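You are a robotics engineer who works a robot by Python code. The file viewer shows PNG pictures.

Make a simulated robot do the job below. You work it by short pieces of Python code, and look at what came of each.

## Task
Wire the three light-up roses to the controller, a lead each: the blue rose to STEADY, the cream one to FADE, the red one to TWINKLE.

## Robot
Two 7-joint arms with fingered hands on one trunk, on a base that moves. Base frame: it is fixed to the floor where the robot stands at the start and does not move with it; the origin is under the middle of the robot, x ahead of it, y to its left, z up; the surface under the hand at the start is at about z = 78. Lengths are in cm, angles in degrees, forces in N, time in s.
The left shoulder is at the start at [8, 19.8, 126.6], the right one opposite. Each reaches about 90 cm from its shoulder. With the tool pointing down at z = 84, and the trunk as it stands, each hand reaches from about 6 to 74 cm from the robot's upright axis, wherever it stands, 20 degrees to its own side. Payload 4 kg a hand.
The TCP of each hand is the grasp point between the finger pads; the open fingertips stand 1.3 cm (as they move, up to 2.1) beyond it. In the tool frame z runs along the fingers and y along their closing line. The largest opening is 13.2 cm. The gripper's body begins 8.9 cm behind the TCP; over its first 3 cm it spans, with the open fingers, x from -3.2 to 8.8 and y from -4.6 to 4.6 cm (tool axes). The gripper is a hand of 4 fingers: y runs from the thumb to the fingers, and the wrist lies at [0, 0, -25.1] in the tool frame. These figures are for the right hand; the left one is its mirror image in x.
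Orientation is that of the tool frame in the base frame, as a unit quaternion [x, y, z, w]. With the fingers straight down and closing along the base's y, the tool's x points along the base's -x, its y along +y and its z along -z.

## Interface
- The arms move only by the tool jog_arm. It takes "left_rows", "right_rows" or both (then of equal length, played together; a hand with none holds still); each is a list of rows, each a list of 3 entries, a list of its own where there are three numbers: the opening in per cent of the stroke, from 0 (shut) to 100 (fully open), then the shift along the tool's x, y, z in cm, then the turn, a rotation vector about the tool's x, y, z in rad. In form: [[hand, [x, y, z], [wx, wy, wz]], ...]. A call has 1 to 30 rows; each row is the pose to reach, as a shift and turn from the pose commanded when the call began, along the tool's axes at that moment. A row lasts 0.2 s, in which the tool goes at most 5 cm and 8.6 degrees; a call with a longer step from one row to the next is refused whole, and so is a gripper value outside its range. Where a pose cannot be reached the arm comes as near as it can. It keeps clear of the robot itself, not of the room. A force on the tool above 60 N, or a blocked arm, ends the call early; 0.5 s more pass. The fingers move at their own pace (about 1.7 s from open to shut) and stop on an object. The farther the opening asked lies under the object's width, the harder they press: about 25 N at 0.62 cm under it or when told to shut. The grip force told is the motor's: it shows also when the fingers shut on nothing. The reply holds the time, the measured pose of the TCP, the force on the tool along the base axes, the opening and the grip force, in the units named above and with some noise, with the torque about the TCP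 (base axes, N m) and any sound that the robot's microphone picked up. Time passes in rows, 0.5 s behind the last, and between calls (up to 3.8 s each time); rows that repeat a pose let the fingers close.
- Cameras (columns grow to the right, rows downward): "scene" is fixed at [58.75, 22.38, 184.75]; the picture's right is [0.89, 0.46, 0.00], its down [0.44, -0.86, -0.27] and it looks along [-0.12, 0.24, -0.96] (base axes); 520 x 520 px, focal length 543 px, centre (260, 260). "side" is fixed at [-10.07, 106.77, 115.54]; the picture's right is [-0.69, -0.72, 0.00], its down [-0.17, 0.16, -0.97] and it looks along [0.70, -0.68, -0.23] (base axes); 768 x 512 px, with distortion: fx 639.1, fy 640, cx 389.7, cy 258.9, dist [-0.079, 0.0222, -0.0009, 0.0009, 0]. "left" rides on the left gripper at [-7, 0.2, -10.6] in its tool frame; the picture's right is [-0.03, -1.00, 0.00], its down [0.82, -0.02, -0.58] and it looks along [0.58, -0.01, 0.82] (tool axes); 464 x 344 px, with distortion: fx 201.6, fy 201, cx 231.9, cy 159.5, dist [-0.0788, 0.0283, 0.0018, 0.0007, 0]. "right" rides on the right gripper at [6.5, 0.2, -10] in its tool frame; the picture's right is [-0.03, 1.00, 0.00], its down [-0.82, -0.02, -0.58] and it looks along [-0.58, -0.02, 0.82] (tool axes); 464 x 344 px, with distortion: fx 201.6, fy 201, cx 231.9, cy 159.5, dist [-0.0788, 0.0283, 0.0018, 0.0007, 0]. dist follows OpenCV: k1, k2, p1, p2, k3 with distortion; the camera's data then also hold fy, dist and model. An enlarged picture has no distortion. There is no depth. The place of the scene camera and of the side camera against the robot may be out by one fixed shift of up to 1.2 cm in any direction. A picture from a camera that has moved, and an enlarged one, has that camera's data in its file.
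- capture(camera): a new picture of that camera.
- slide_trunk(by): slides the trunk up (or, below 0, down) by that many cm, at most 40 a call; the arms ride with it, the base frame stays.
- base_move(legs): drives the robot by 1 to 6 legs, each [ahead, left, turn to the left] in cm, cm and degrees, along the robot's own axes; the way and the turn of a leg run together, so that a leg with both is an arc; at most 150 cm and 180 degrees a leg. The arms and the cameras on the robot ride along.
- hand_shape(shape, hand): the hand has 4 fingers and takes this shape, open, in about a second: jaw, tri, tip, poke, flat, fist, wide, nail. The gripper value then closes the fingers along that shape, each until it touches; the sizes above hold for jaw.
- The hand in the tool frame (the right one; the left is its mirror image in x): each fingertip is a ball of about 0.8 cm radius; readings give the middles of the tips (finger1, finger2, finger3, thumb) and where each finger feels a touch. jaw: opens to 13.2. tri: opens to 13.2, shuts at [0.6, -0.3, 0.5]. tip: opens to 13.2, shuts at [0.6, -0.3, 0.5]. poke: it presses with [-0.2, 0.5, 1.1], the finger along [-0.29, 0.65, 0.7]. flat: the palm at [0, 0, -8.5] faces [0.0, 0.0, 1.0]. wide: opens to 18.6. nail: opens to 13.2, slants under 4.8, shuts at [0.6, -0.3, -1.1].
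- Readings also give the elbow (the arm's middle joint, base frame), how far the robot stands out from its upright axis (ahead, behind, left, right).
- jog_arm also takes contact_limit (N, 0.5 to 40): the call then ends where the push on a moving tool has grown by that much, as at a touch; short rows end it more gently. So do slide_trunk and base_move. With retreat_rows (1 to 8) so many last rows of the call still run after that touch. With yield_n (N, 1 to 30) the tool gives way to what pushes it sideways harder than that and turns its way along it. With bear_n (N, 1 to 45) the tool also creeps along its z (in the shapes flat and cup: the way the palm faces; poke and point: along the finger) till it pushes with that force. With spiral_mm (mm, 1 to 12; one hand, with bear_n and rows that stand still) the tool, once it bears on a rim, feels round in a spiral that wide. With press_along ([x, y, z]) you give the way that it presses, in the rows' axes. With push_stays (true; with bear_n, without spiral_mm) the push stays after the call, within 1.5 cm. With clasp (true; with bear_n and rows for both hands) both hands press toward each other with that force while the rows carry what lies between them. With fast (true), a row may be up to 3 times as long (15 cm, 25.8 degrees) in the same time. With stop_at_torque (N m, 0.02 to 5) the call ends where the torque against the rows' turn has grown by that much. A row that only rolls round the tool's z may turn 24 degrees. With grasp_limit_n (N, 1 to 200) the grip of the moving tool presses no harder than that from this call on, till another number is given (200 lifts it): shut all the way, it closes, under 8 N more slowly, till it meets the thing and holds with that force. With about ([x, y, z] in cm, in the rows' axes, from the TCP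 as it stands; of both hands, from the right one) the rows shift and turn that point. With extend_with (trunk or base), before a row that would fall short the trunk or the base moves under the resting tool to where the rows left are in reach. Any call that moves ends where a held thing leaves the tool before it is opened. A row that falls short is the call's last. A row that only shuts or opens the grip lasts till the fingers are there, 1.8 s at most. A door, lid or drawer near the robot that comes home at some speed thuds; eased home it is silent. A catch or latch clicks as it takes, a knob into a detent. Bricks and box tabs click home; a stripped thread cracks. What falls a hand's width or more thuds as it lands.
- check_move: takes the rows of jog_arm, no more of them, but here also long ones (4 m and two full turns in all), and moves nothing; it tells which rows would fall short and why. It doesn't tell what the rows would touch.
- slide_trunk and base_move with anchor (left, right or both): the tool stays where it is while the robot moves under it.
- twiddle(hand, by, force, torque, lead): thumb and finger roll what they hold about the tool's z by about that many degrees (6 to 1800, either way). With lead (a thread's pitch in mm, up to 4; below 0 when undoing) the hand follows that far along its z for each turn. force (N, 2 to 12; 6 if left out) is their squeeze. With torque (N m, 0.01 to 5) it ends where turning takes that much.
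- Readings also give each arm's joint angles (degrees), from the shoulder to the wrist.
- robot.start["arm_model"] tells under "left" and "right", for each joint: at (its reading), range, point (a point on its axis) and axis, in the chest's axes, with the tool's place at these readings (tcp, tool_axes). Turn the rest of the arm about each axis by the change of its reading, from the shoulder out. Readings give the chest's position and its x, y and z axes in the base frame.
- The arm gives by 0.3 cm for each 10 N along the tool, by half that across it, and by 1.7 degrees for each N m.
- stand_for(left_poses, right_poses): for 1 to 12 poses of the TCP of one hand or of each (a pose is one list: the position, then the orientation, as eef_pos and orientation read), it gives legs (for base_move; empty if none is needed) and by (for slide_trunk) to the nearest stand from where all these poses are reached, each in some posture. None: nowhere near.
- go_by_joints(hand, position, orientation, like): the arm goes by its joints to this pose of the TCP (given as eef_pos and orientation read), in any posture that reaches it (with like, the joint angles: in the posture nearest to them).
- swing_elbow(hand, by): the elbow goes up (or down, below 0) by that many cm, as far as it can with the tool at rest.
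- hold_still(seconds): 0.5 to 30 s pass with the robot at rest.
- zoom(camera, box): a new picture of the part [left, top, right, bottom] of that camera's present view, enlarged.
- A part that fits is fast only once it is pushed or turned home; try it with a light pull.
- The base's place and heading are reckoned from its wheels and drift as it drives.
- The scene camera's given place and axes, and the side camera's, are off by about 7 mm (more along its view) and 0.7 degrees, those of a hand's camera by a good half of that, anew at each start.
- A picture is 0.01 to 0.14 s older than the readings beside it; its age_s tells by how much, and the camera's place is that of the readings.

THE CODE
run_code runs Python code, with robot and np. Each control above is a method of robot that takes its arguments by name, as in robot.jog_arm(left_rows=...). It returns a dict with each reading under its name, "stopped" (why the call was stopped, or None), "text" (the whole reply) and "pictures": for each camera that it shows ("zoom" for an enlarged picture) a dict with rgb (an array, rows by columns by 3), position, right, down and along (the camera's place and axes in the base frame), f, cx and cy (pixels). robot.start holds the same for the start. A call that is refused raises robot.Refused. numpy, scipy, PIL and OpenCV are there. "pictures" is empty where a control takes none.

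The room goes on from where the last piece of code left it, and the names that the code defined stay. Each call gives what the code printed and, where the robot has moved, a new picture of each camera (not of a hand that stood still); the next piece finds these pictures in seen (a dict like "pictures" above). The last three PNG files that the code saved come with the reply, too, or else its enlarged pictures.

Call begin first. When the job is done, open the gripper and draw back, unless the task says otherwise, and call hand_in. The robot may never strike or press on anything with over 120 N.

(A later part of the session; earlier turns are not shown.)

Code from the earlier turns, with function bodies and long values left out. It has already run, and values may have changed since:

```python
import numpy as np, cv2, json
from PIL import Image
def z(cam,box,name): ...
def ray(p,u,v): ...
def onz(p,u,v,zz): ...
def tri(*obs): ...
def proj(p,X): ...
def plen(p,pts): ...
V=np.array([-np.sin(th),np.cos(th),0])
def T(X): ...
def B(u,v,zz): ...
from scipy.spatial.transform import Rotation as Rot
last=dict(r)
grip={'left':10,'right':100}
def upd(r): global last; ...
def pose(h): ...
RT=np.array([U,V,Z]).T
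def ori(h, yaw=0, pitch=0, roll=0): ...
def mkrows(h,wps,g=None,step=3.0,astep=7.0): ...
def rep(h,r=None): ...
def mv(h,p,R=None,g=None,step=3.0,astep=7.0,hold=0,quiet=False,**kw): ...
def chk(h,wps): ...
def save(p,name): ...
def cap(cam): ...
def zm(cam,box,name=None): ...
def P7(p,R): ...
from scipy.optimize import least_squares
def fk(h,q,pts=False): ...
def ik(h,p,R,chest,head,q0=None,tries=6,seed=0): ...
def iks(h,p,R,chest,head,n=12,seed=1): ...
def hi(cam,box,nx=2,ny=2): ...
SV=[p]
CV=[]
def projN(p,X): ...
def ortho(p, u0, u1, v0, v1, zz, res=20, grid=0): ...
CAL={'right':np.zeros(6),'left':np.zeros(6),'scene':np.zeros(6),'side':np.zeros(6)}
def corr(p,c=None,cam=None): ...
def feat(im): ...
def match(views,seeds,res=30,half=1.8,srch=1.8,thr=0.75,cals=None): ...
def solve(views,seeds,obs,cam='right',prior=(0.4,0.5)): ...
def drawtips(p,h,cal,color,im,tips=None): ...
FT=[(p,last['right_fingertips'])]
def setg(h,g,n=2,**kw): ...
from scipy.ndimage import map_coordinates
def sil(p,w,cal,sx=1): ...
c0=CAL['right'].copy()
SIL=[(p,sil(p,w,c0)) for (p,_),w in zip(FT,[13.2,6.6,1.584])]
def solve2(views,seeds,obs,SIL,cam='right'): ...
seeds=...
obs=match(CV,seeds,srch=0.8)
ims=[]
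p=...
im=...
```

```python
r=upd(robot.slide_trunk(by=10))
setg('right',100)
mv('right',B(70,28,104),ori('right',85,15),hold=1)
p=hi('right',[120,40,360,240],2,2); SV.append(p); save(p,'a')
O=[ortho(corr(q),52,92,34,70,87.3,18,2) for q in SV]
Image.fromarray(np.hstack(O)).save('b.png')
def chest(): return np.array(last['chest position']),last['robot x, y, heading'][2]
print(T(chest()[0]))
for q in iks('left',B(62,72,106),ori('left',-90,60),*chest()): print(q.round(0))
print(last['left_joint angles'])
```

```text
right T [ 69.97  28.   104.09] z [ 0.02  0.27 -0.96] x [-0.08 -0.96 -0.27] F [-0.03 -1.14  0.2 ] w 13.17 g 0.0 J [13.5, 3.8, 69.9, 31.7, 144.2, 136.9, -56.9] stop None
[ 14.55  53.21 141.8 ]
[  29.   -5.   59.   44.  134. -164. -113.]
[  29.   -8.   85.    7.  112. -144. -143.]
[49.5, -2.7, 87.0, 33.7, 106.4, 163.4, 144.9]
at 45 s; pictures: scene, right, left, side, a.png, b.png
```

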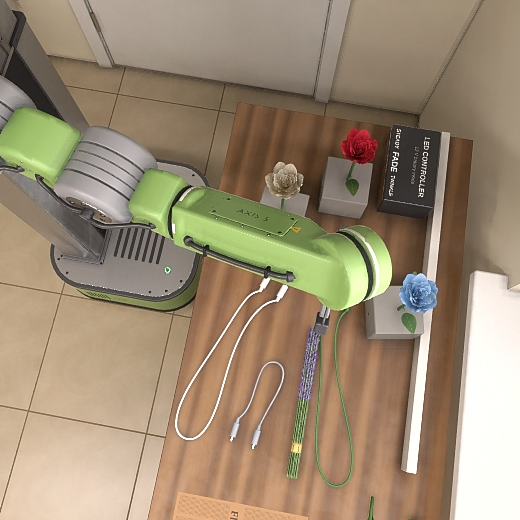

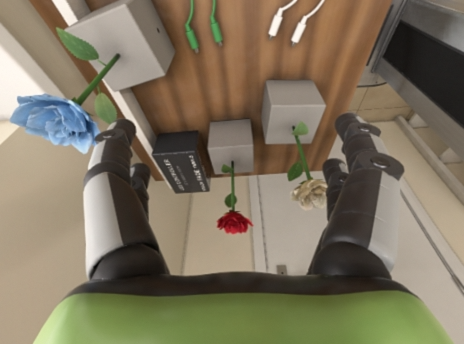

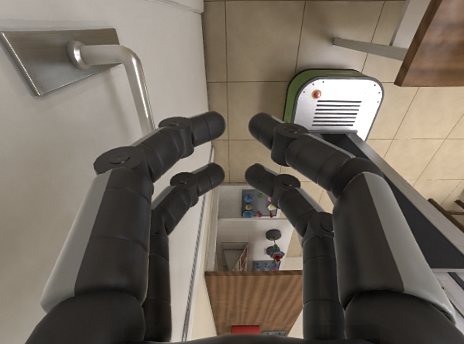

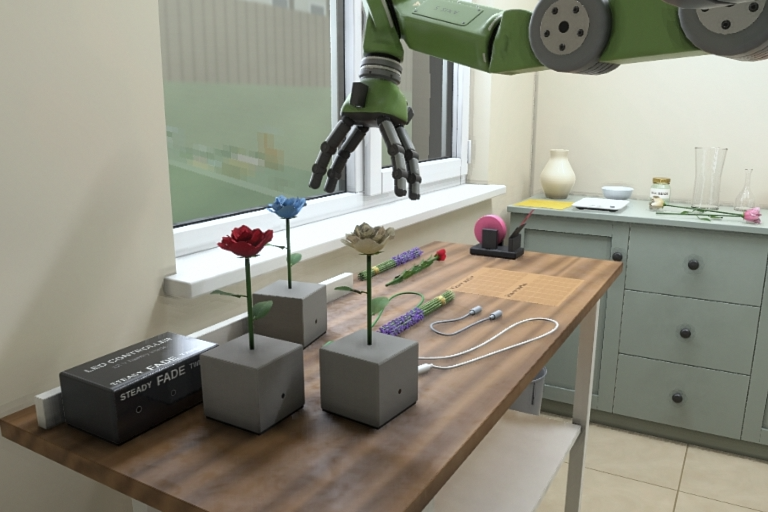

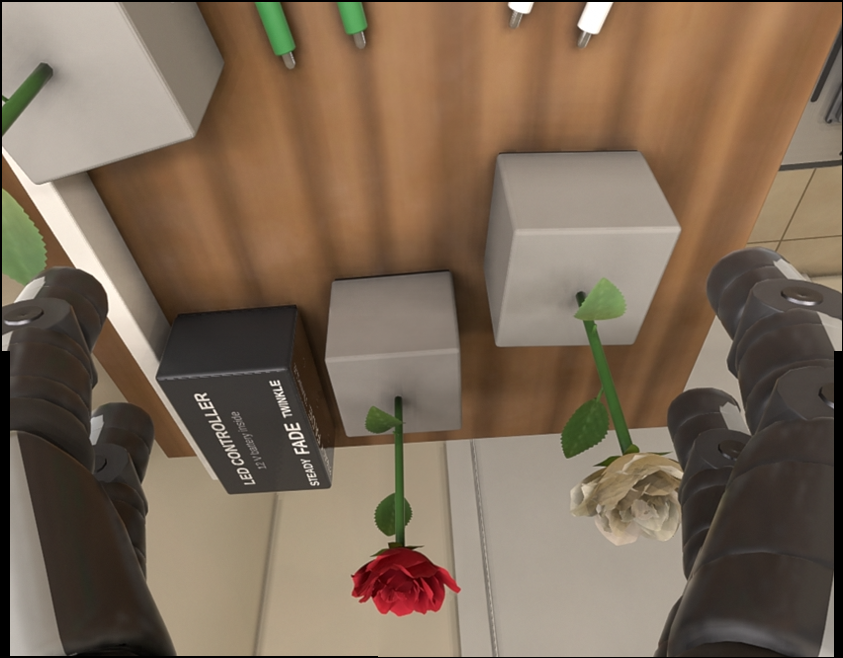

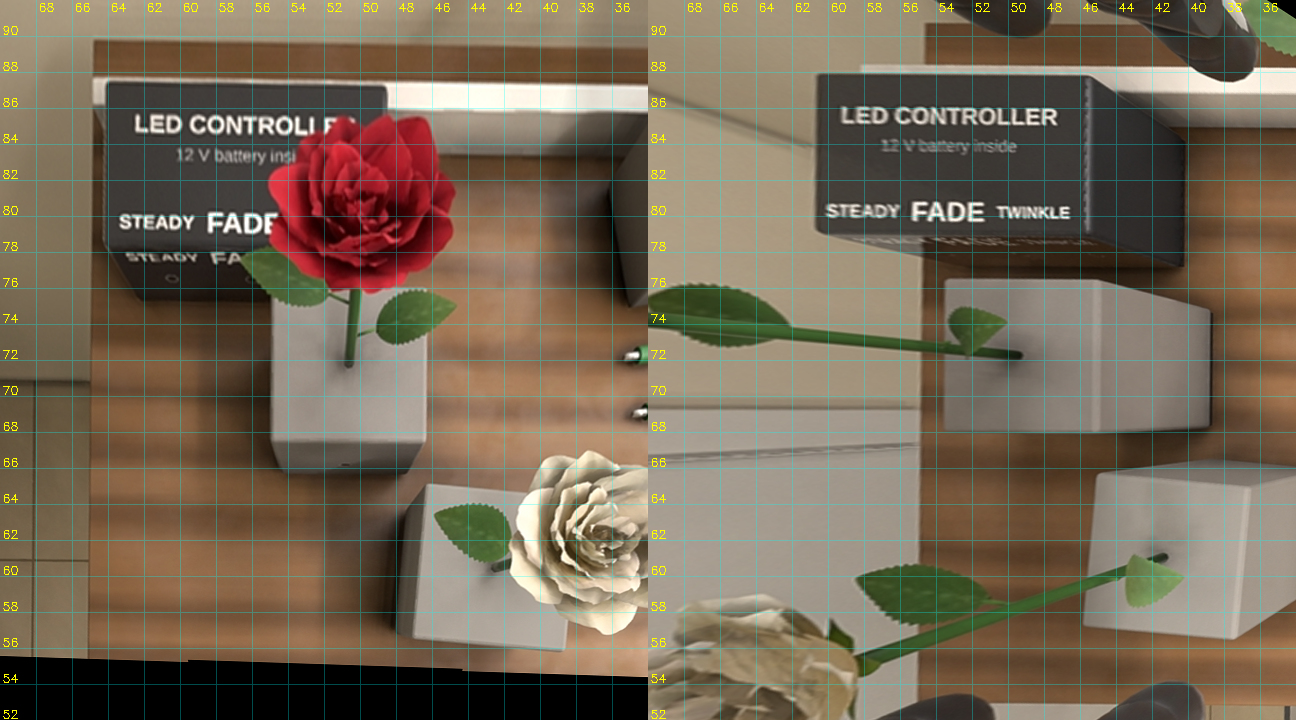

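```python
a,b=corr(SV[0]),corr(SV[1])
PT={}
for k,(x,y) in {'red FR':((531,229),(459,349)),'red FL':((649,228),(461,429)),'red stem':((591,286),(399,398)),'cr FL':((519,40),(635,343)),'cr BL':((524,196),(497,345)),'cr FR':((373,31),(680,228)),'ctl FL':((752,351),(331,488)),'ctl BL':((741,437),(229,493))}.items():
    X,e=tri((a,*x),(b,*y)); PT[k]=X; print(k,T(X),e)
zt=np.mean([PT[k][2] for k in('red FR','red FL','cr FL','cr BL')])
for k,y in {'red BR':(326,356),'red BL':(346,436),'cr BR':(513,229)}.items(): PT[k]=onz(b,*y,zt); print(k,T(PT[k]))
for k,y in {'ctl FR':(290,369),'ctl BR':(159,378)}.items(): PT[k]=onz(b,*y,PT['ctl FL'][2]); print(k,T(PT[k]))
def jpath(h,q0,q1,n=10):
    c,hd=chest(); C=Rot.from_euler('z',hd,degrees=True).as_matrix()
    for s in np.linspace(0,1,n+1):
        X,M,P=fk(h,q0+(q1-q0)*s,True); print(round(s,1),'tcp',T(C@X+c),'wrist',T(C@P[5]+c),'z',T(C@M[:,2]))
e,qa=ik('left',B(62,85,113),ori('left',185),*chest(),np.array(last['left_joint angles'])); print(e,qa)
e,qb=ik('left',B(66,70,113),ori('left',-90,60),*chest(),np.array([25,0,60,30,112,-140,-130.])); print(e,qb)
jpath('left',qa,qb)
```

```text
red FR [67.78 46.3  86.  ] [0.15, 0.15]
red FL [67.92 55.04 86.15] [0.1, 0.1]
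red stem [72.22 50.54 86.3 ] [0.1, 0.1]
cr FL [56.54 46.94 86.16] [0.08, 0.08]
cr BL [65.38 46.09 86.13] [0.1, 0.1]
cr FR [55.84 38.29 86.06] [0.1, 0.1]
ctl FL [79.85 64.89 84.59] [0.28, 0.28]
ctl BL [89.95 65.3  84.36] [0.02, 0.02]
red BR [76.64 45.89 86.11]
red BL [76.9  55.01 86.11]
cr BR [64.83 37.32 86.11]
ctl FR [79.87 48.52 84.59]
ctl BR [89.48 48.37 84.59]
3.600482930118734 [ 20.55 -15.05  95.    38.66 106.45 164.   172.  ]
4.693227867966287e-05 [  24.39   -1.26   77.69   21.76  125.01 -152.85 -120.36]
0.0 tcp [ 61.71  86.54 112.7 ] wrist [ 61.33  86.68 137.84] z [ 0.02 -0.01 -1.  ]
0.1 tcp [ 62.73  97.71 113.78] wrist [ 61.97  87.22 136.61] z [ 0.03  0.42 -0.91]
0.2 tcp [ 67.08 106.16 118.87] wrist [ 62.58  87.75 135.38] z [ 0.18  0.73 -0.66]
0.3 tcp [ 73.65 109.69 126.19] wrist [ 63.15  88.28 134.15] z [ 0.42  0.85 -0.32]
0.4 tcp [ 80.58 107.4  133.53] wrist [ 63.67  88.8  132.92] z [0.67 0.74 0.02]
0.5 tcp [ 85.8   99.99 138.75] wrist [ 64.16  89.31 131.68] z [0.86 0.42 0.28]
0.6 tcp [ 87.71  89.5  140.37] wrist [ 64.61  89.82 130.45] z [ 0.92 -0.01  0.39]
0.7 tcp [ 85.67  78.81 137.79] wrist [ 65.02  90.32 129.22] z [ 0.82 -0.46  0.34]
0.8 tcp [ 80.21  70.8  131.43] wrist [ 65.39  90.82 128.  ] z [ 0.59 -0.8   0.14]
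0.9 tcp [ 72.93  67.59 122.56] wrist [ 65.72  91.3  126.78] z [ 0.29 -0.94 -0.17]
1.0 tcp [ 66.  70. 113.] wrist [ 66.01  91.77 125.57] z [ 0.   -0.87 -0.5 ]
at 45 s; pictures: none, as the robot has not moved
```

```python
mv('right',B(66,10,104),ori('right',20,0))
p,R=pose('left')
mv('left',B(64,88,114),Rot.from_euler('z',10,degrees=True)*R)
q0=np.array(last['left_joint angles'])
e,qb=ik('left',B(66,68,114),ori('left',-90,62),*chest(),qb); print(e,qb)
jpath('left',q0,qb,5)
try:
    r=upd(robot.go_by_joints(hand='left',position=list(B(66,68,114)),orientation=list(ori('left',-90,62).as_quat()),like=list(qb))); rep('left',r)
except robot.Refused as ex: print(ex)
```

```text
right T [ 66.02   9.79 103.98] z [ 0.01 -0.   -1.  ] x [-0.94 -0.33 -0.  ] F [0.25 1.18 0.6 ] w 13.17 g 0.1 J [27.4, 7.6, 63.5, 36.7, 128.3, 136.8, -9.4] stop None
left T [ 60.93  92.88 113.77] z [ 0. -0. -1.] x [-1.   -0.08 -0.  ] F [-0.88 -0.15 -0.6 ] w 1.34 g 0.0 J [28.7, -8.5, 93.5, 33.5, 104.8, 165.1, 171.2] stop None
  > left hand out of reach, approached as far as the arm can: row 7 (row 7: joint 3, 6, 7 at its end (1 is at the shoulder); short by 3.0 cm and 2.0 degrees)
7.944750570687983e-06 [  22.73   -3.18   78.07   23.64  124.93 -149.88 -120.8 ]
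0.0 tcp [ 60.68  92.83 114.26] wrist [ 60.52  92.8  139.4 ] z [ 0.01  0.   -1.  ]
0.2 tcp [ 63.85 111.3  120.16] wrist [ 61.92  92.5  136.75] z [ 0.08  0.75 -0.66]
0.4 tcp [ 78.17 112.26 134.35] wrist [ 63.18  92.09 134.05] z [0.6  0.8  0.01]
0.6 tcp [ 87.4   92.95 141.1 ] wrist [ 64.28  91.56 131.32] z [0.92 0.06 0.39]
0.8 tcp [ 80.75  71.53 132.44] wrist [ 65.23  90.92 128.57] z [ 0.62 -0.77  0.15]
1.0 tcp [ 66.  68. 114.] wrist [ 66.01  90.2  125.8 ] z [-0.   -0.88 -0.47]
left T [ 66.07  67.93 113.99] z [ 0.   -0.88 -0.47] x [ 0.   -0.47  0.88] F [-0.3  0.4 -0.2] w 1.35 g 0.1 J [22.9, -4.3, 74.9, 29.1, 125.7, -150.4, -119.5] stop None
at 56 s; pictures: scene, right, left, side
```

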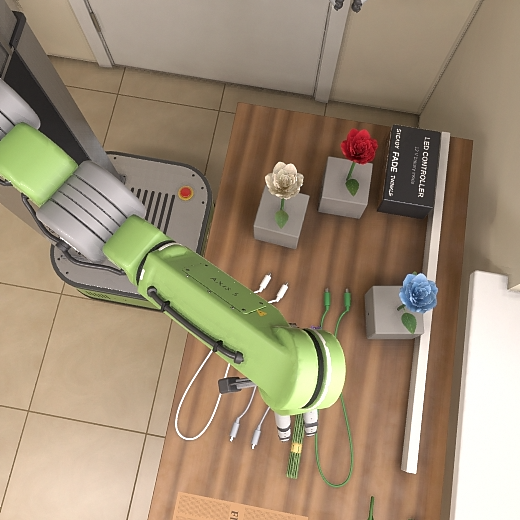

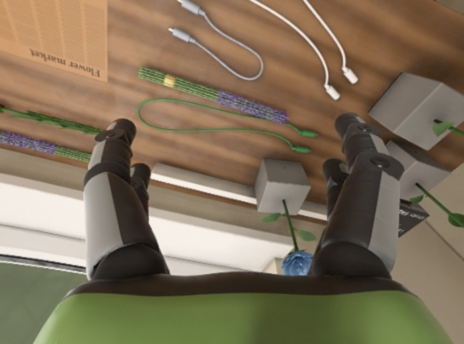

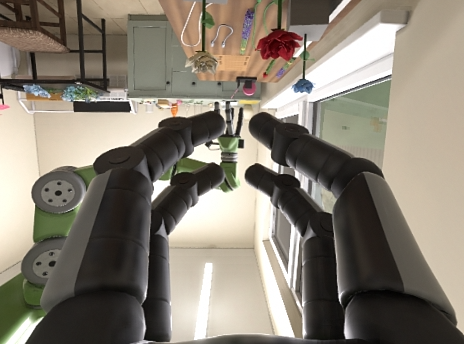

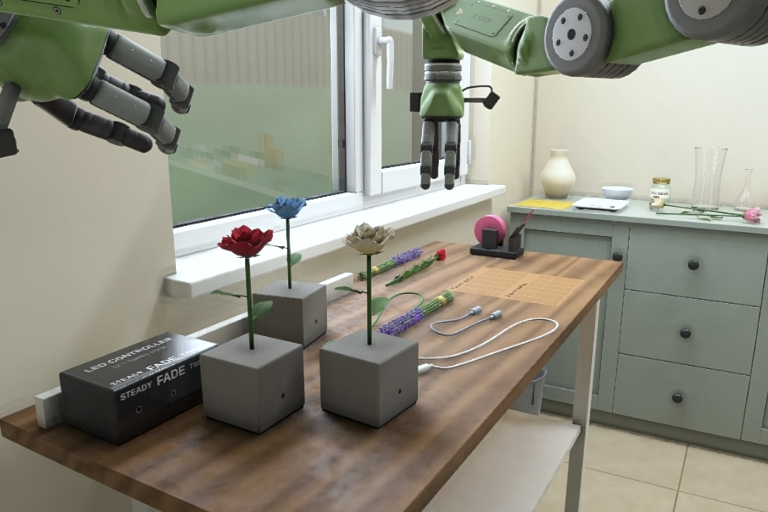

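```python
r=upd(robot.hand_shape(shape='jaw',hand='left')); grip['left']=100
r=upd(robot.slide_trunk(by=-13)); rep('right');rep('left',r)
setg('left',78)
RL=ori('left',-90,62)
mv('left',B(71.5,64,91),RL,hold=1)
chk('left',[(B(72,51.5,83.6),RL),(B(72,52,85),RL),(B(68,57,85),RL),(B(57,61,85),RL),(B(57,61,83.6),RL),(B(57,70,88),RL)])
p=hi('left',[100,0,364,220],2,2); save(p,'a'); LV=[p]
```

```text
right T [65.82  9.86 91.25] z [ 0. -0. -1.] x [-0.94 -0.34 -0.  ] F [ 0.14 -0.57 -0.4 ] w 13.17 g 0.0 J [27.3, 8.0, 59.3, 40.2, 128.3, 136.8, -9.4] stop None
left T [ 66.    67.95 101.23] z [ 0.   -0.88 -0.47] x [ 0.   -0.47  0.88] F [-0.46  0.56  0.6 ] w 13.21 g 0.1 J [22.8, -4.0, 74.4, 29.3, 125.8, -150.4, -119.4] stop None
left T [71.46 64.23 91.14] z [-0.   -0.88 -0.47] x [-0.01 -0.47  0.88] F [-0.64 -0.75  0.  ] w 10.15 g 0.1 J [16.3, 14.8, 42.1, 30.2, 106.1, -128.2, -144.5] stop None
every row is in reach
left fingertips at the last pose, as now bent (base frame): [[28.8, 81.9, 86.1], [29.3, 80.3, 89.3], [40.6, 83.7, 89.3], [40.2, 85.3, 86.1]]
at 62 s; pictures: scene, right, left, side, a.png
```

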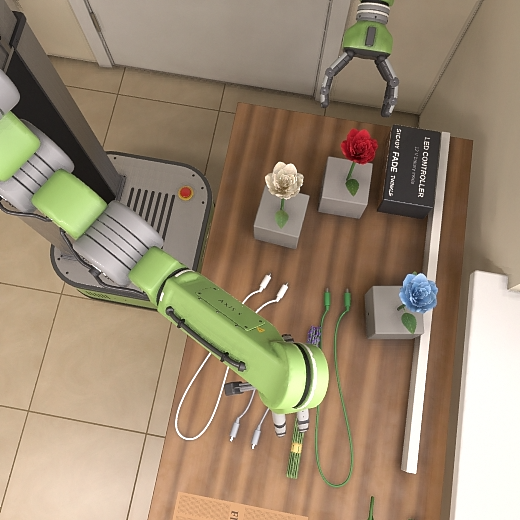

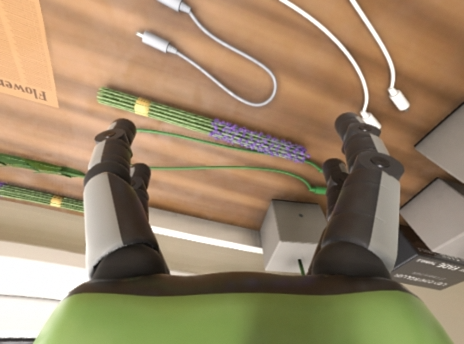

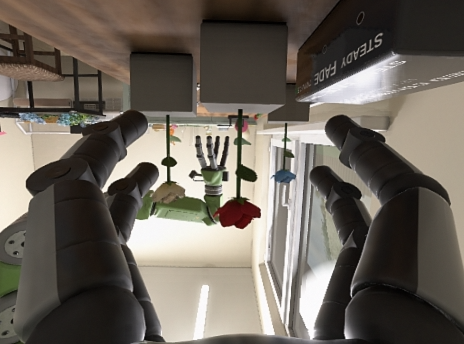

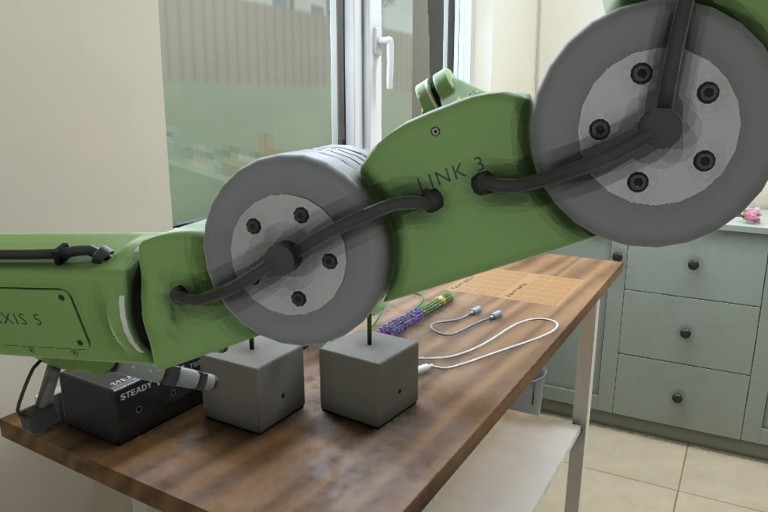

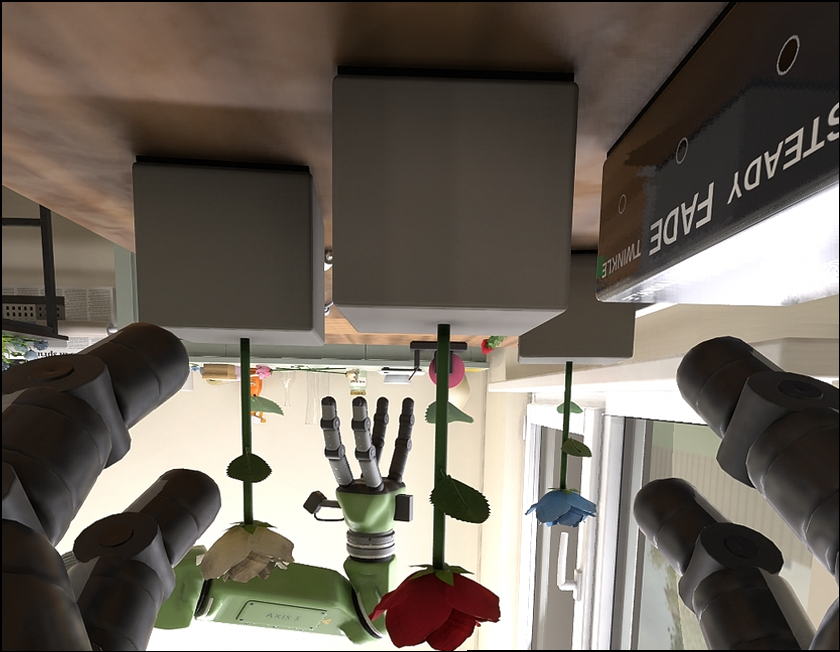

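```python
p=zm('scene',[290,20,430,160],'a'); p['cam']='scene'
print(last['left_fingertips'])
Image.fromarray(ortho(p,60,84,58,78,93,30,1)).save('b.png')
a=LV[0]
for k,px in {'top1':(334,304),'top2':(571,308),'bot1':(338,68),'bot2':(573,74)}.items():
    o,d=ray(a,*px); X=o+d*(55.03-o@V)/(d@V); print(k,T(X))
```

```text
[[-1.72, 5.95, 0.42], [1.9, 5.93, 0.51], [1.82, -5.94, 0.47], [-1.75, -5.98, 0.51]]
top1 [68.11 55.03 86.49]
top2 [77.24 55.03 86.44]
bot1 [68.24 55.03 78.07]
bot2 [76.87 55.03 78.07]
at 62 s; pictures: a.png, b.png
```

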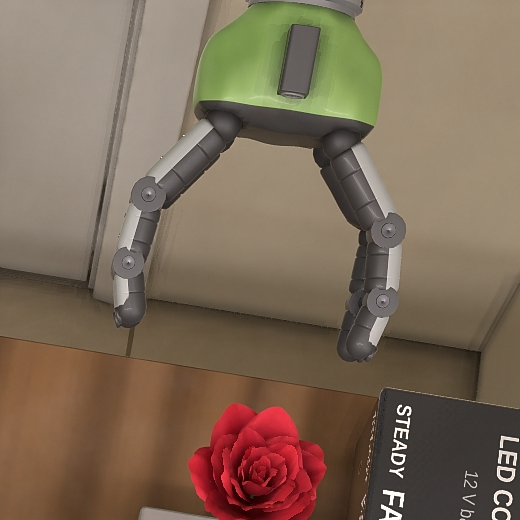

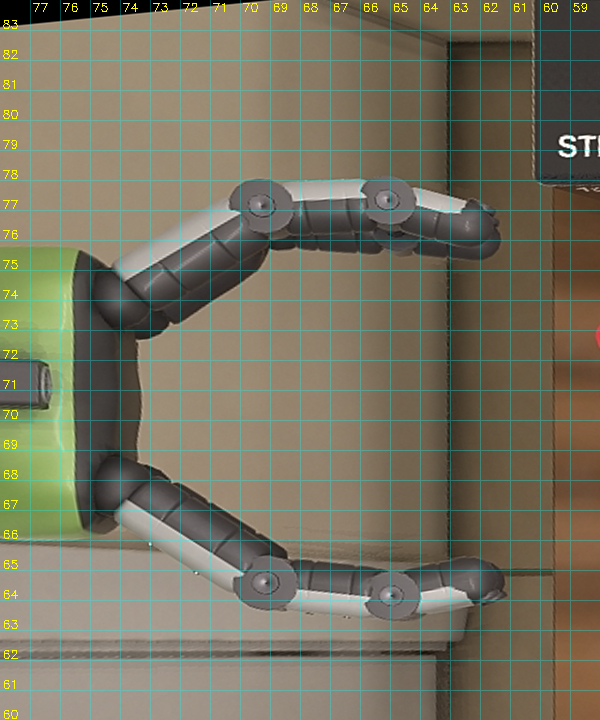

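```python
mv('left',B(72.1,60.5,88),RL)
mv('left',B(72.1,57,86.2),RL,step=1.5,hold=1,contact_limit=4)
p=hi('left',[60,0,404,220],2,2); save(p,'a'); LV.append(p)
zm('scene',[290,70,430,210],'b')
```

```text
left T [72.18 60.44 87.93] z [ 0.   -0.88 -0.47] x [ 0.   -0.47  0.88] F [-0.18 -1.3   1.  ] w 10.15 g 0.0 J [12.3, 16.9, 35.2, 31.0, 101.2, -119.2, -151.1] stop None
left T [72.03 56.76 86.16] z [-0.   -0.88 -0.47] x [ 0.   -0.47  0.88] F [-0.17 -0.57  0.  ] w 10.15 g 0.0 J [8.2, 17.0, 32.2, 32.1, 98.2, -112.5, -154.3] stop None
at 66 s; pictures: scene, left, side, a.png, b.png
```

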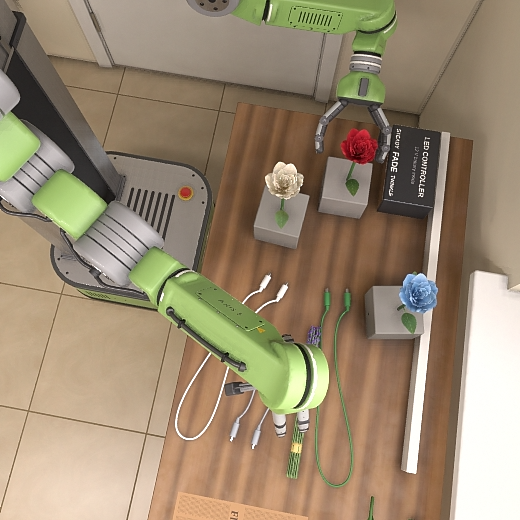

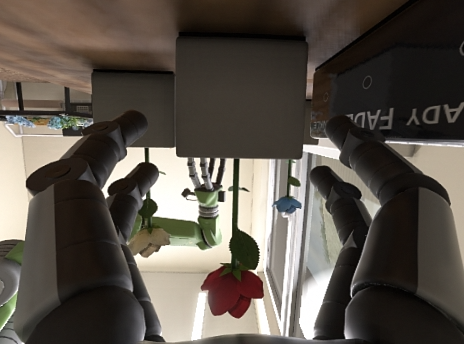

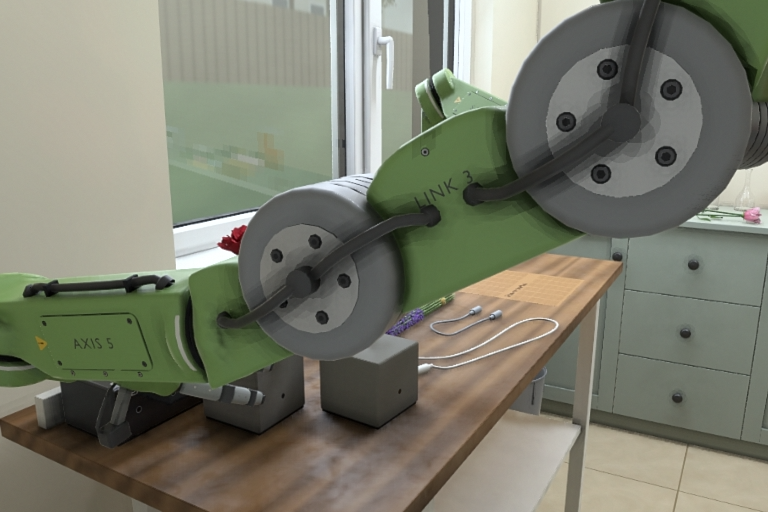

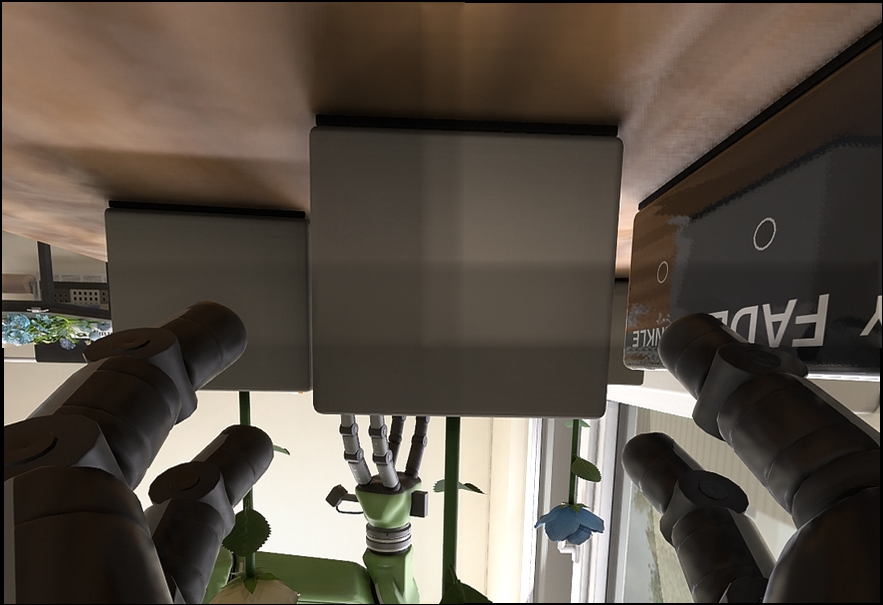

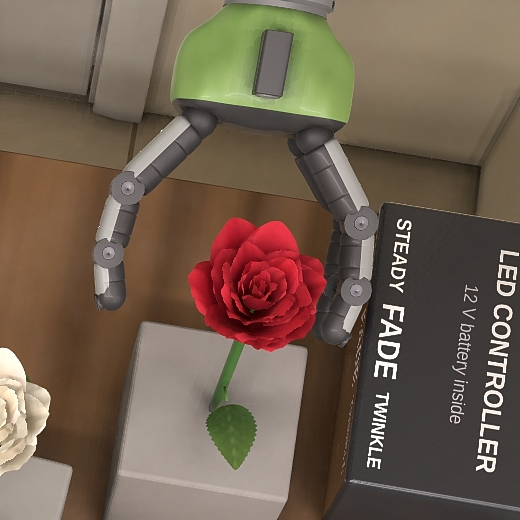

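```python
r=mv('left',B(72.15,51.7,83.7),RL,step=1.0,hold=1,contact_limit=4)
if not r['stopped']:
    r=setg('left',72,1); rep('left',r)
    r=mv('left',B(72.3,51.7,83.7),RL,hold=1)
    r=setg('left',55,3); rep('left',r); print(last['left_fingertips'])
zm('scene',[290,90,430,230],'b')
```

```text
left T [72.04 51.67 83.61] z [-0.   -0.88 -0.47] x [ 0.   -0.47  0.88] F [-0.25 -0.13  0.  ] w 10.15 g 0.1 J [2.3, 20.6, 25.7, 30.8, 94.7, -103.3, -159.9] stop None
left T [72.19 51.75 83.64] z [-0.   -0.88 -0.47] x [ 0.   -0.47  0.88] F [ 3.27 -0.25 -0.3 ] w 8.78 g 2.7 J [2.3, 20.6, 25.7, 30.9, 94.7, -103.3, -159.9] stop None
  > left_mean force: [1.5, 0.35, -0.14]
  > left_touch: [[-1.81, 4.29, 0.58], [1.85, 4.41, 0.63], [1.8, -4.59, 0.63], [-1.83, -4.68, 0.52]]
left T [72.27 51.59 83.76] z [-0.01 -0.88 -0.47] x [-0.   -0.47  0.88] F [ 0.45 -1.28 -0.4 ] w 9.06 g 0.9 J [2.2, 20.8, 25.6, 30.7, 94.7, -103.3, -159.8] stop None
  > left_touch: [-, -, [1.84, -4.59, 0.48], [-1.78, -4.55, 0.41]]
left T [72.31 51.58 83.77] z [-0.01 -0.88 -0.47] x [-0.   -0.47  0.88] F [ 2.61 -0.68 -0.2 ] w 8.18 g 25.0 J [2.2, 20.8, 25.7, 30.8, 94.6, -103.3, -159.8] stop None
  > left_mean force: [2.14, -0.07, -0.26]
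  > left_touch: [[-1.79, 4.43, 0.47], [1.74, 4.35, 0.47], [1.84, -4.69, 0.53], [-1.81, -4.59, 0.46]]
[[-1.85, 4.93, 0.52], [1.83, 4.86, 0.52], [1.75, -4.96, 0.52], [-1.79, -5.14, 0.59]]
at 71 s; pictures: scene, left, side, b.png
```

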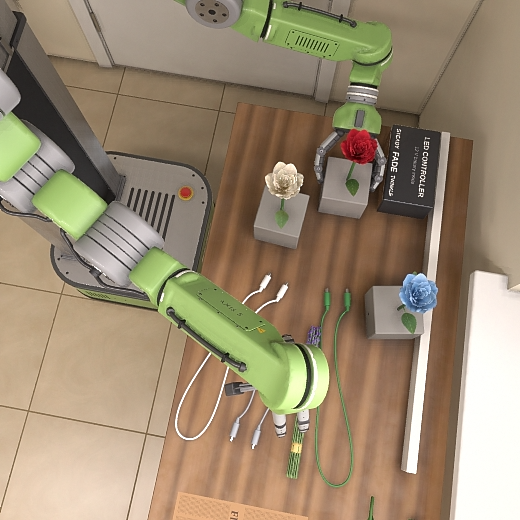

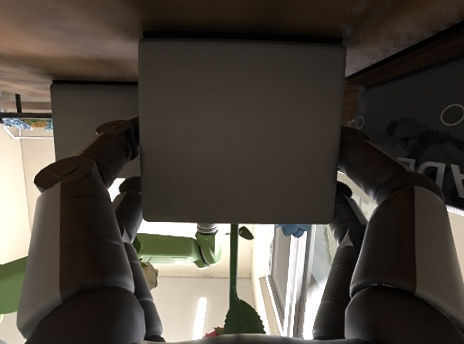

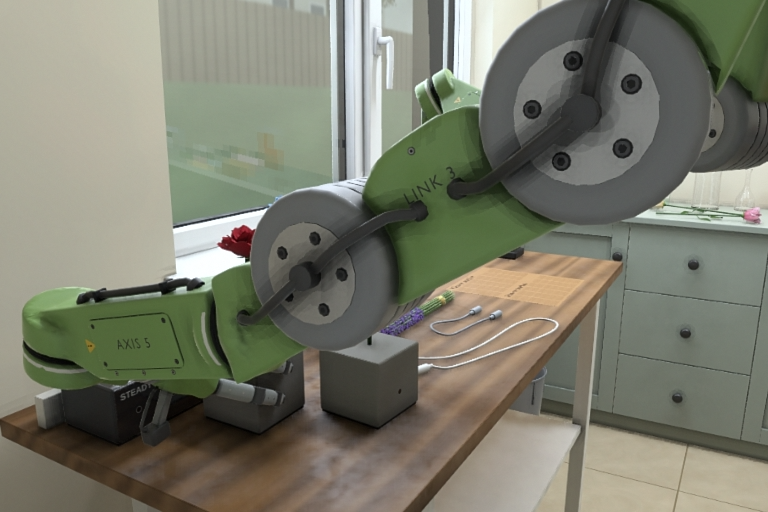

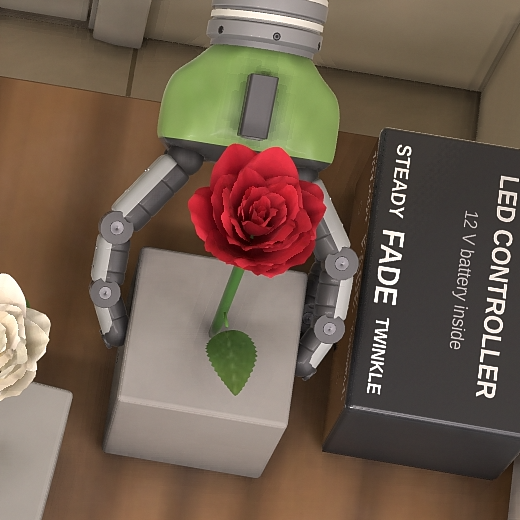

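```python
RED_GRASP0=pose('left')
r=mv('left',B(72.3,51.7,85.2),RL,step=0.5,hold=3); print(last['left_ft_torque'])
```

```text
left T [72.34 51.96 85.31] z [ 0.01 -0.88 -0.47] x [ 0.   -0.47  0.88] F [ -0.4  -0.3 -15.3] w 8.2 g 25.4 J [2.5, 16.7, 30.1, 34.1, 95.2, -104.6, -155.9] stop None
  > left_mean force: [-0.06, 0.01, -14.57]
  > left_touch: [[-1.77, 4.52, 0.53], [1.81, 4.58, 0.51], [1.79, -4.52, 0.54], [-1.87, -4.56, 0.47]]
[0.18, 0.03, 0.01]
at 73 s; pictures: scene, left, side
```

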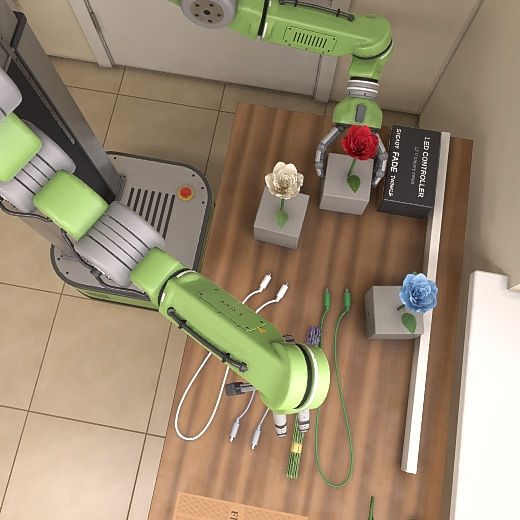

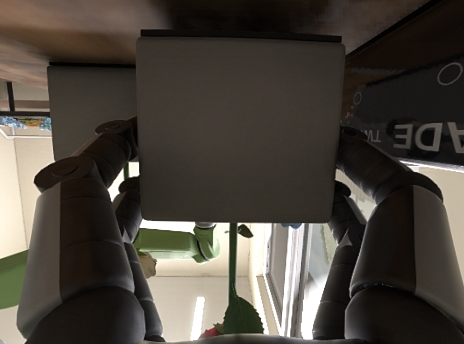

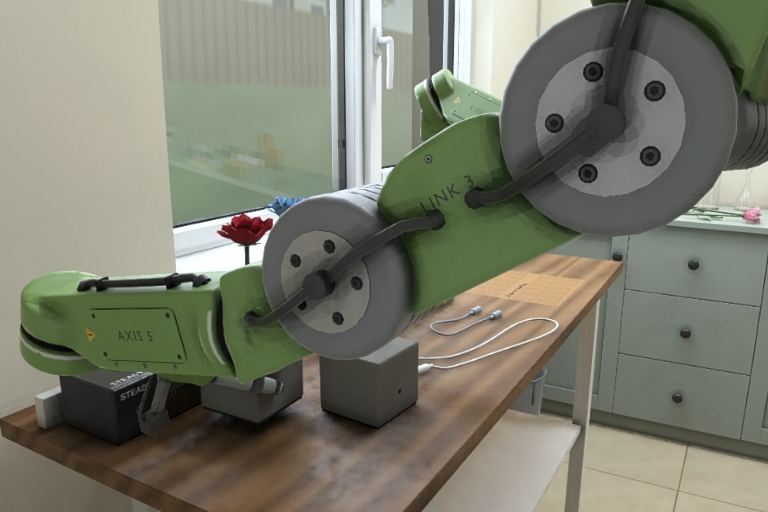

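```python
mv('left',B(70,57,85.2),RL,step=1.0)
mv('left',B(57.5,62,85.2),RL,step=1.0,hold=2)
r=mv('left',B(57.5,62,83.5),RL,step=0.25,hold=2,contact_limit=11)
r=upd(robot.hold_still(seconds=0.6)); rep('left',r)
```

```text
left T [70.   56.93 85.23] z [-0.   -0.88 -0.47] x [-0.   -0.47  0.88] F [ -0.41   0.02 -15.  ] w 8.19 g 24.8 J [8.6, 11.2, 34.1, 36.6, 98.8, -113.5, -153.7] stop None
  > left_touch: [[-1.75, 4.46, 0.54], [1.72, 4.5, 0.59], [1.76, -4.51, 0.45], [-1.92, -4.54, 0.46]]
left T [57.35 62.04 85.11] z [-0.   -0.88 -0.47] x [-0.   -0.47  0.88] F [  0.18   0.26 -15.9 ] w 8.2 g 24.9 J [19.3, -19.9, 51.7, 55.0, 108.2, -132.0, -143.8] stop None
  > left_mean force: [0.11, -0.18, -14.37]
  > left_touch: [[-1.82, 4.48, 0.49], [1.81, 4.52, 0.5], [1.78, -4.44, 0.51], [-1.95, -4.42, 0.54]]
left T [57.48 62.2  83.99] z [ 0.   -0.89 -0.46] x [ 0.   -0.46  0.89] F [  0.08   0.6  -10.4 ] w 8.19 g 25.1 J [19.6, -17.8, 48.8, 53.2, 107.7, -130.5, -146.7] stop stopped in row 9 (left hand): the force on the tool changed by as much as was asked; the commanded pose now lies on the row's line, as far along as the tool got
  > left_mean force: [-3.0, 0.78, -4.91]
  > left_touch: [[-1.79, 4.51, 0.48], [1.79, 4.49, 0.59], [1.81, -4.49, 0.51], [-1.88, -4.49, 0.46]]
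  > stopped in row 9 (left hand): the force on the tool changed by as much as was asked; the commanded pose now lies on the row's line, as far along as the tool got
left T [57.48 62.2  83.99] z [ 0.   -0.89 -0.46] x [ 0.   -0.46  0.89] F [ -0.51   1.09 -10.5 ] w 8.2 g 25.0 J [19.6, -17.8, 48.8, 53.3, 107.7, -130.5, -146.7] stop None
  > left_mean force: [-0.86, 0.64, -10.46]
  > left_touch: [[-1.75, 4.46, 0.56], [1.81, 4.49, 0.42], [1.83, -4.56, 0.47], [-1.89, -4.44, 0.51]]
at 81 s; pictures: scene, left, side
```

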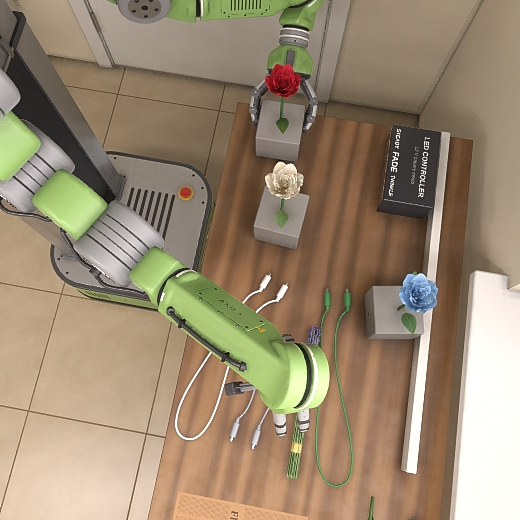

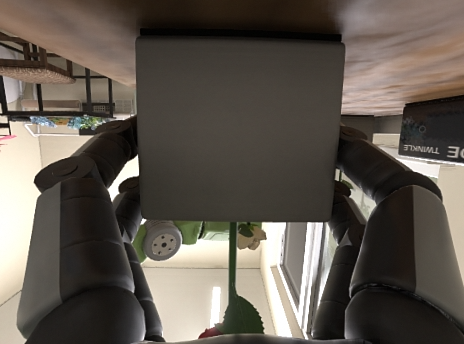

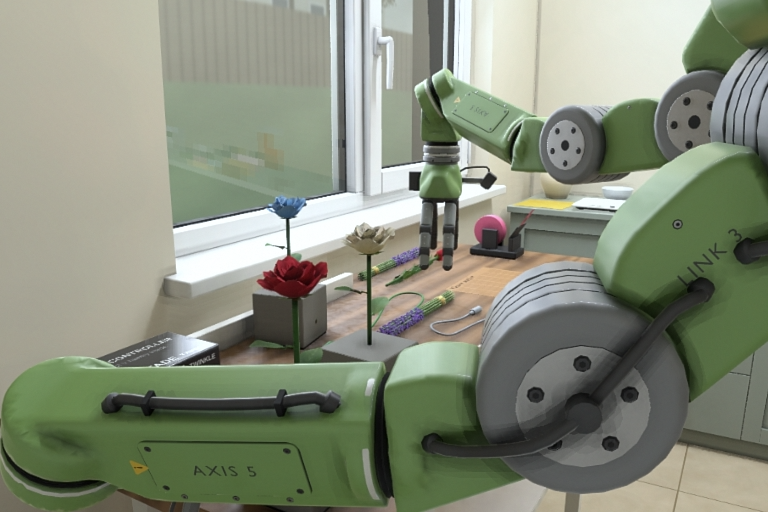

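```python
def rel(h,d,n=1,hold=2,g=None,rot=None,quiet=False,**kw):
    # shift d given in table axes, from the commanded pose
    if g is not None: grip[h]=g
    p0,R0=pose(h); s=R0.inv().apply(RT@np.array(d,float)); w=np.zeros(3) if rot is None else R0.inv().apply(RT@np.radians(rot))
    rows=[[float(grip[h]),[float(a) for a in s*i/n],[float(a) for a in w*i/n]] for i in range(1,n+1)]
    r=upd(robot.jog_arm(**{h+'_rows':rows+[rows[-1]]*hold},**kw))
    if not quiet: rep(h,r)
    return r
r=rel('left',[0,0,-0.2],1,3)
r=setg('left',85,2); rep('left',r)
mv('left',B(57.5,70,88),RL,step=1.5)
mv('left',B(62,76,100),RL)
```

```text
left T [57.5  62.19 83.97] z [ 0.   -0.89 -0.45] x [-0.   -0.45  0.89] F [-4.76  1.53 -5.  ] w 8.2 g 24.2 J [19.5, -17.4, 48.5, 53.0, 107.6, -130.3, -146.9] stop None
  > left_mean force: [-4.25, 0.4, -5.1]
  > left_touch: [[-1.79, 4.48, 0.51], [1.78, 4.46, 0.54], [1.79, -4.5, 0.46], [-1.98, -4.47, 0.55]]
left T [57.42 62.05 83.94] z [ 0.   -0.89 -0.45] x [-0.   -0.45  0.89] F [ 1.21 -0.15  0.3 ] w 11.17 g 0.1 J [19.6, -17.9, 48.8, 53.4, 107.7, -130.4, -146.8] stop None
  > left_mean force: [-0.08, -0.01, -3.15]
left T [57.71 69.97 87.52] z [ 0.   -0.88 -0.48] x [ 0.01 -0.48  0.88] F [0.22 0.04 0.  ] w 11.18 g 0.1 J [29.9, -15.8, 58.7, 44.8, 119.5, -150.5, -134.5] stop None
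left T [ 61.87  76.06 100.38] z [ 0.   -0.88 -0.47] x [-0.   -0.47  0.88] F [-0.35  0.21 -0.5 ] w 11.18 g 0.1 J [34.1, -3.7, 83.2, 9.9, 132.6, -165.2, -122.7] stop None
at 89 s; pictures: scene, left, side
```

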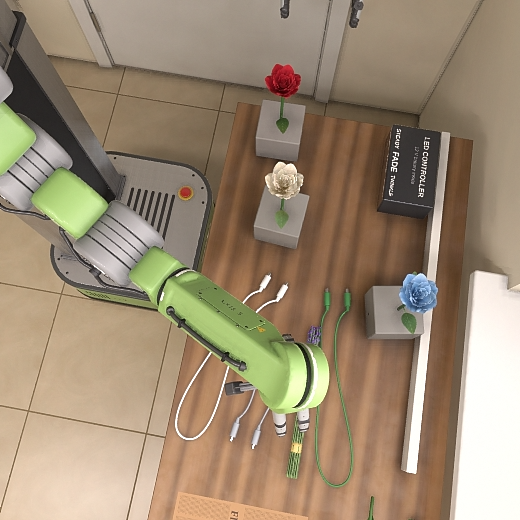

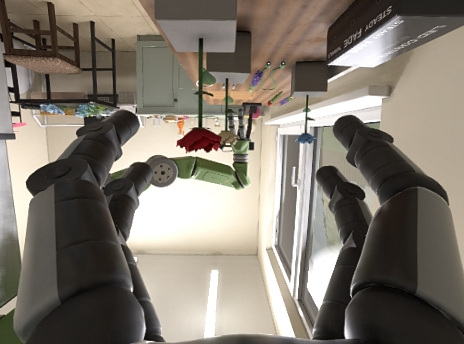

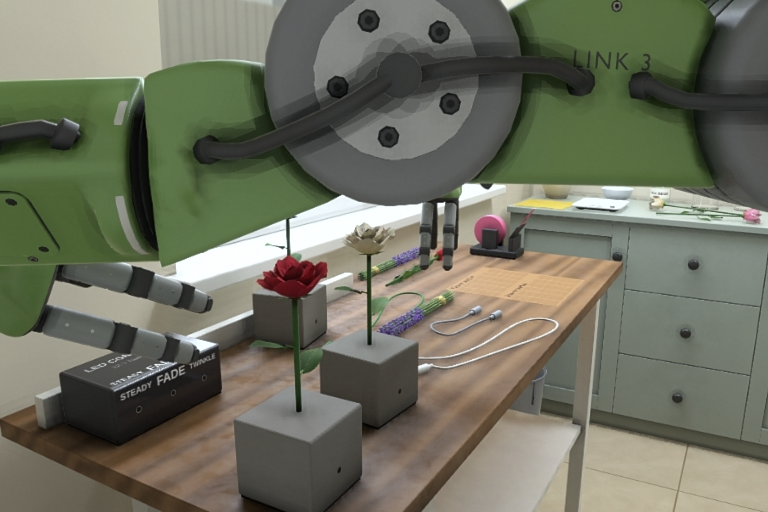

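```python
a=LV[0]
for k,px,vv in [('red top',(440,650),50.5),('red bot',(440,570),50.5),('cream top',(245,583),42.2),('blue top',(562,527),26.5),('red L',(372,612),50.5),('red R',(500,610),50.5)]:
    o,d=ray(a,*px); X=o+d*(vv-o@V)/(d@V); print(k,T(X))
FLW={'cream':B(60.7,42.2,98.8),'red':B(57.6,60.8,98.8),'blue':B(84.8,26.5,98.8)}
def clear(h,q=None,c=None):
    q=last[h+'_joint angles'] if q is None else q
    c0,hd=chest(); c=c0 if c is None else c; C=Rot.from_euler('z',hd,degrees=True).as_matrix()
    X,M,P=fk(h,q,True); W=[C@p+c for p in (P[1],P[2],P[3],P[5],X-9*M[:,2])]; rad=[8,7,6.5,5]
    out={}
    for k,F in FLW.items():
        ds=[]
        for i in range(4):
            a,b=W[i],W[i+1]; s=np.linspace(0,1,30)[:,None]; Q=a+(b-a)*s-F
            dh=np.maximum(np.linalg.norm(Q[:,:2],axis=1)-3.8,0); dz=np.maximum(Q[:,2]-2.2,0)
            ds.append(np.min(np.hypot(dh,dz))-rad[i])
        out[k]=np.round(ds[2:]+[min(ds[:2])],1)
    return out,T(W[2])
for cz in (122,128,134):
    c=chest()[0].copy(); c[2]=cz
    for k,(u,v,zz,yaw) in {'st':(76.5,61.6,81.5,0),'fa':(75,56.6,81.5,0),'tw':(74,51.6,81.5,0),'tw_up':(73,45,86,0),'mid':(72,38,84,30)}.items():
        e,q=ik('right',B(u,v,zz),ori('right',yaw),c,chest()[1],np.array([-20,40,20,40,135,125,70.]),tries=1)
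        print(cz,k,round(e,2),q.round(0),*clear('right',q,c))
print(T(chest()[0]))
```

```text
red top [ 72.77  50.5  102.56]
red bot [72.67 50.5  98.42]
cream top [ 60.42  42.2  102.22]
blue top [ 85.2   26.5  101.83]
red L [ 69.34  50.5  100.64]
red R [ 75.71  50.5  100.42]
122 st 0.0 [-28.  58.   6.  29. 143. 113.  80.] {'cream': array([ 3. , 16.2,  4.7]), 'red': array([ 1.6, 10.1,  7.3]), 'blue': array([25.3, 27.3, 31.2])} [ 49.34  47.39 108.87]
122 fa 0.0 [-25.  40.  21.  40. 135. 126.  69.] {'cream': array([-1. , 11.5,  3.6]), 'red': array([1.9, 9.1, 9.3]), 'blue': array([21.7, 22.9, 31.1])} [ 46.99  44.18 104.3 ]
122 tw 0.0 [-20.  30.  30.  45. 131. 133.  61.] {'cream': array([-3.3,  7.5,  4.6]), 'red': array([ 4.5, 10. , 12.2]), 'blue': array([17.7, 18.5, 31.4])} [ 45.35  41.41 102.2 ]
122 tw_up 0.0 [-14.  19.  50.  41. 123. 144.  46.] {'cream': array([-0.6,  3.8,  6.7]), 'red': array([10.1, 13.3, 15.7]), 'blue': array([14.3, 13.1, 31.8])} [ 43.97  38.23 103.7 ]
122 mid 0.0 [ -6.  11.  58.  39. 127. 139.  12.] {'cream': array([-0.8,  3.3,  9.3]), 'red': array([14.5, 18.2, 19.3]), 'blue': array([ 9.2,  8.4, 32.8])} [ 42.06  35.07 102.91]
128 st 0.28 [-28.  71. -12.  19. 153.  92.  90.] {'cream': array([ 7.3, 15.9, 10.7]), 'red': array([ 4.8,  9.8, 12.2]), 'blue': array([25.7, 27.2, 33. ])} [ 50.4   47.94 116.81]
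128 fa 0.0 [-25.  43.  12.  37. 143. 112.  77.] {'cream': array([ 1.5, 11.5,  5.9]), 'red': array([ 3.3,  9.1, 10.9]), 'blue': array([21.8, 22.9, 31.8])} [ 47.    44.18 109.14]
128 tw 0.0 [-20.  32.  20.  45. 139. 120.  69.] {'cream': array([-1. ,  7.5,  6. ]), 'red': array([ 5.3, 10. , 13.1]), 'blue': array([17.7, 18.5, 32. ])} [ 45.05  41.3  106.37]
128 tw_up 0.0 [-14.  21.  35.  50. 130. 135.  53.] {'cream': array([0.8, 3.8, 7.8]), 'red': array([10.6, 13.3, 16.5]), 'blue': array([14.3, 13.1, 32.4])} [ 43.49  38.12 106.07]
128 mid 0.0 [ -6.  13.  42.  49. 132. 131.  18.] {'cream': array([ 0.2,  3.3, 10. ]), 'red': array([14.8, 18.2, 19.8]), 'blue': array([ 9.2,  8.4, 33.4])} [ 41.68  35.04 105.11]
134 st 1.75 [-28.  65. -12.  19. 157.  81.  94.] {'cream': array([ 8.2, 14.1, 13.8]), 'red': array([ 5.2,  8. , 15.3]), 'blue': array([25.7, 26.8, 34.8])} [ 49.35  47.39 119.86]
134 fa 0.0 [-25.  53.  -2.  27. 152.  94.  86.] {'cream': array([ 4.9, 11.5, 10.7]), 'red': array([ 5.4,  9.1, 14.2]), 'blue': array([21.9, 22.9, 33. ])} [ 48.34  44.77 116.33]
134 tw 0.0 [-20.  37.  10.  39. 147. 105.  76.] {'cream': array([1.5, 7.5, 8.8]), 'red': array([ 6.4, 10. , 14.9]), 'blue': array([17.7, 18.5, 32.8])} [ 45.48  41.45 111.91]
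134 tw_up 0.0 [-14.  24.  24.  51. 138. 122.  61.] {'cream': array([3.1, 3.8, 9.9]), 'red': array([11.5, 13.3, 17.9]), 'blue': array([14.3, 13.1, 33.5])} [ 43.09  38.03 110.05]
134 mid 0.0 [ -6.  17.  29.  51. 139. 120.  25.] {'cream': array([ 1.7,  3.3, 11.5]), 'red': array([15.3, 18.2, 20.8]), 'blue': array([ 9.2,  8.4, 34.2])} [ 41.42  35.01 108.85]
[ 14.55  53.14 132.56]
at 89 s; pictures: none, as the robot has not moved
```

```python
setg('right',35)
r=upd(robot.slide_trunk(by=5,anchor='right')); rep('right',r); rep('left')
mv('right',B(72,24,86),ori('right',90),hold=1)
r=upd(robot.swing_elbow(hand='right',by=8)); rep('right',r); print(clear('right'),T(chest()[0]))
GV=[hi('right',[130,40,334,220],2,2)]; save(GV[0],'a')
mv('right',B(72.5,38,86),ori('right',90),hold=1); print(clear('right'),T(chest()[0]))
```

```text
right T [66.01  9.87 91.25] z [ 0. -0. -1.] x [-0.94 -0.34  0.  ] F [-0.26  0.18  0.4 ] w 4.58 g 0.0 J [27.3, 10.0, 46.0, 45.6, 135.2, 126.5, -2.6] stop None
left T [ 61.88  76.07 105.25] z [ 0.   -0.88 -0.47] x [-0.   -0.47  0.88] F [ 0.21  0.35 -0.1 ] w 11.18 g 0.0 J [34.0, -3.4, 85.9, 6.2, 130.8, -163.5, -124.9] stop None
right T [71.93 24.17 86.06] z [ 0.  0. -1.] x [ 0. -1.  0.] F [0.06 0.19 0.6 ] w 4.58 g 0.0 J [9.6, 14.3, 40.2, 37.6, 143.4, 112.3, -47.2] stop None
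right T [71.93 24.18 86.04] z [ 0.  0. -1.] x [ 0. -1. -0.] F [-0.36  0.53  1.4 ] w 4.58 g 0.0 J [9.6, 15.0, 43.4, 25.8, 148.7, 101.2, -41.8] stop None
  > right hand out of reach, approached as far as the arm can: row 1
({'cream': array([11.2, 12.4, 18.1]), 'red': array([26.5, 30.5, 28.3]), 'blue': array([ 7.4,  4.2, 35.3])}, array([ 42.35,  29.55, 117.94])) [ 14.66  53.24 139.85]
right T [72.6  37.97 85.76] z [-0.   -0.01 -1.  ] x [-0.   -1.    0.01] F [-0.14 -0.48 -0.2 ] w 4.58 g 0.1 J [-6.2, 15.7, 40.7, 28.3, 148.0, 102.1, -26.3] stop None
({'cream': array([ 5.4,  3.7, 15.7]), 'red': array([17.3, 18.4, 23.7]), 'blue': array([10.1,  8. , 35.6])}, array([ 42.56,  35.2 , 117.44])) [ 14.64  53.26 139.85]
at 98 s; pictures: scene, right, left, side, a.png
```

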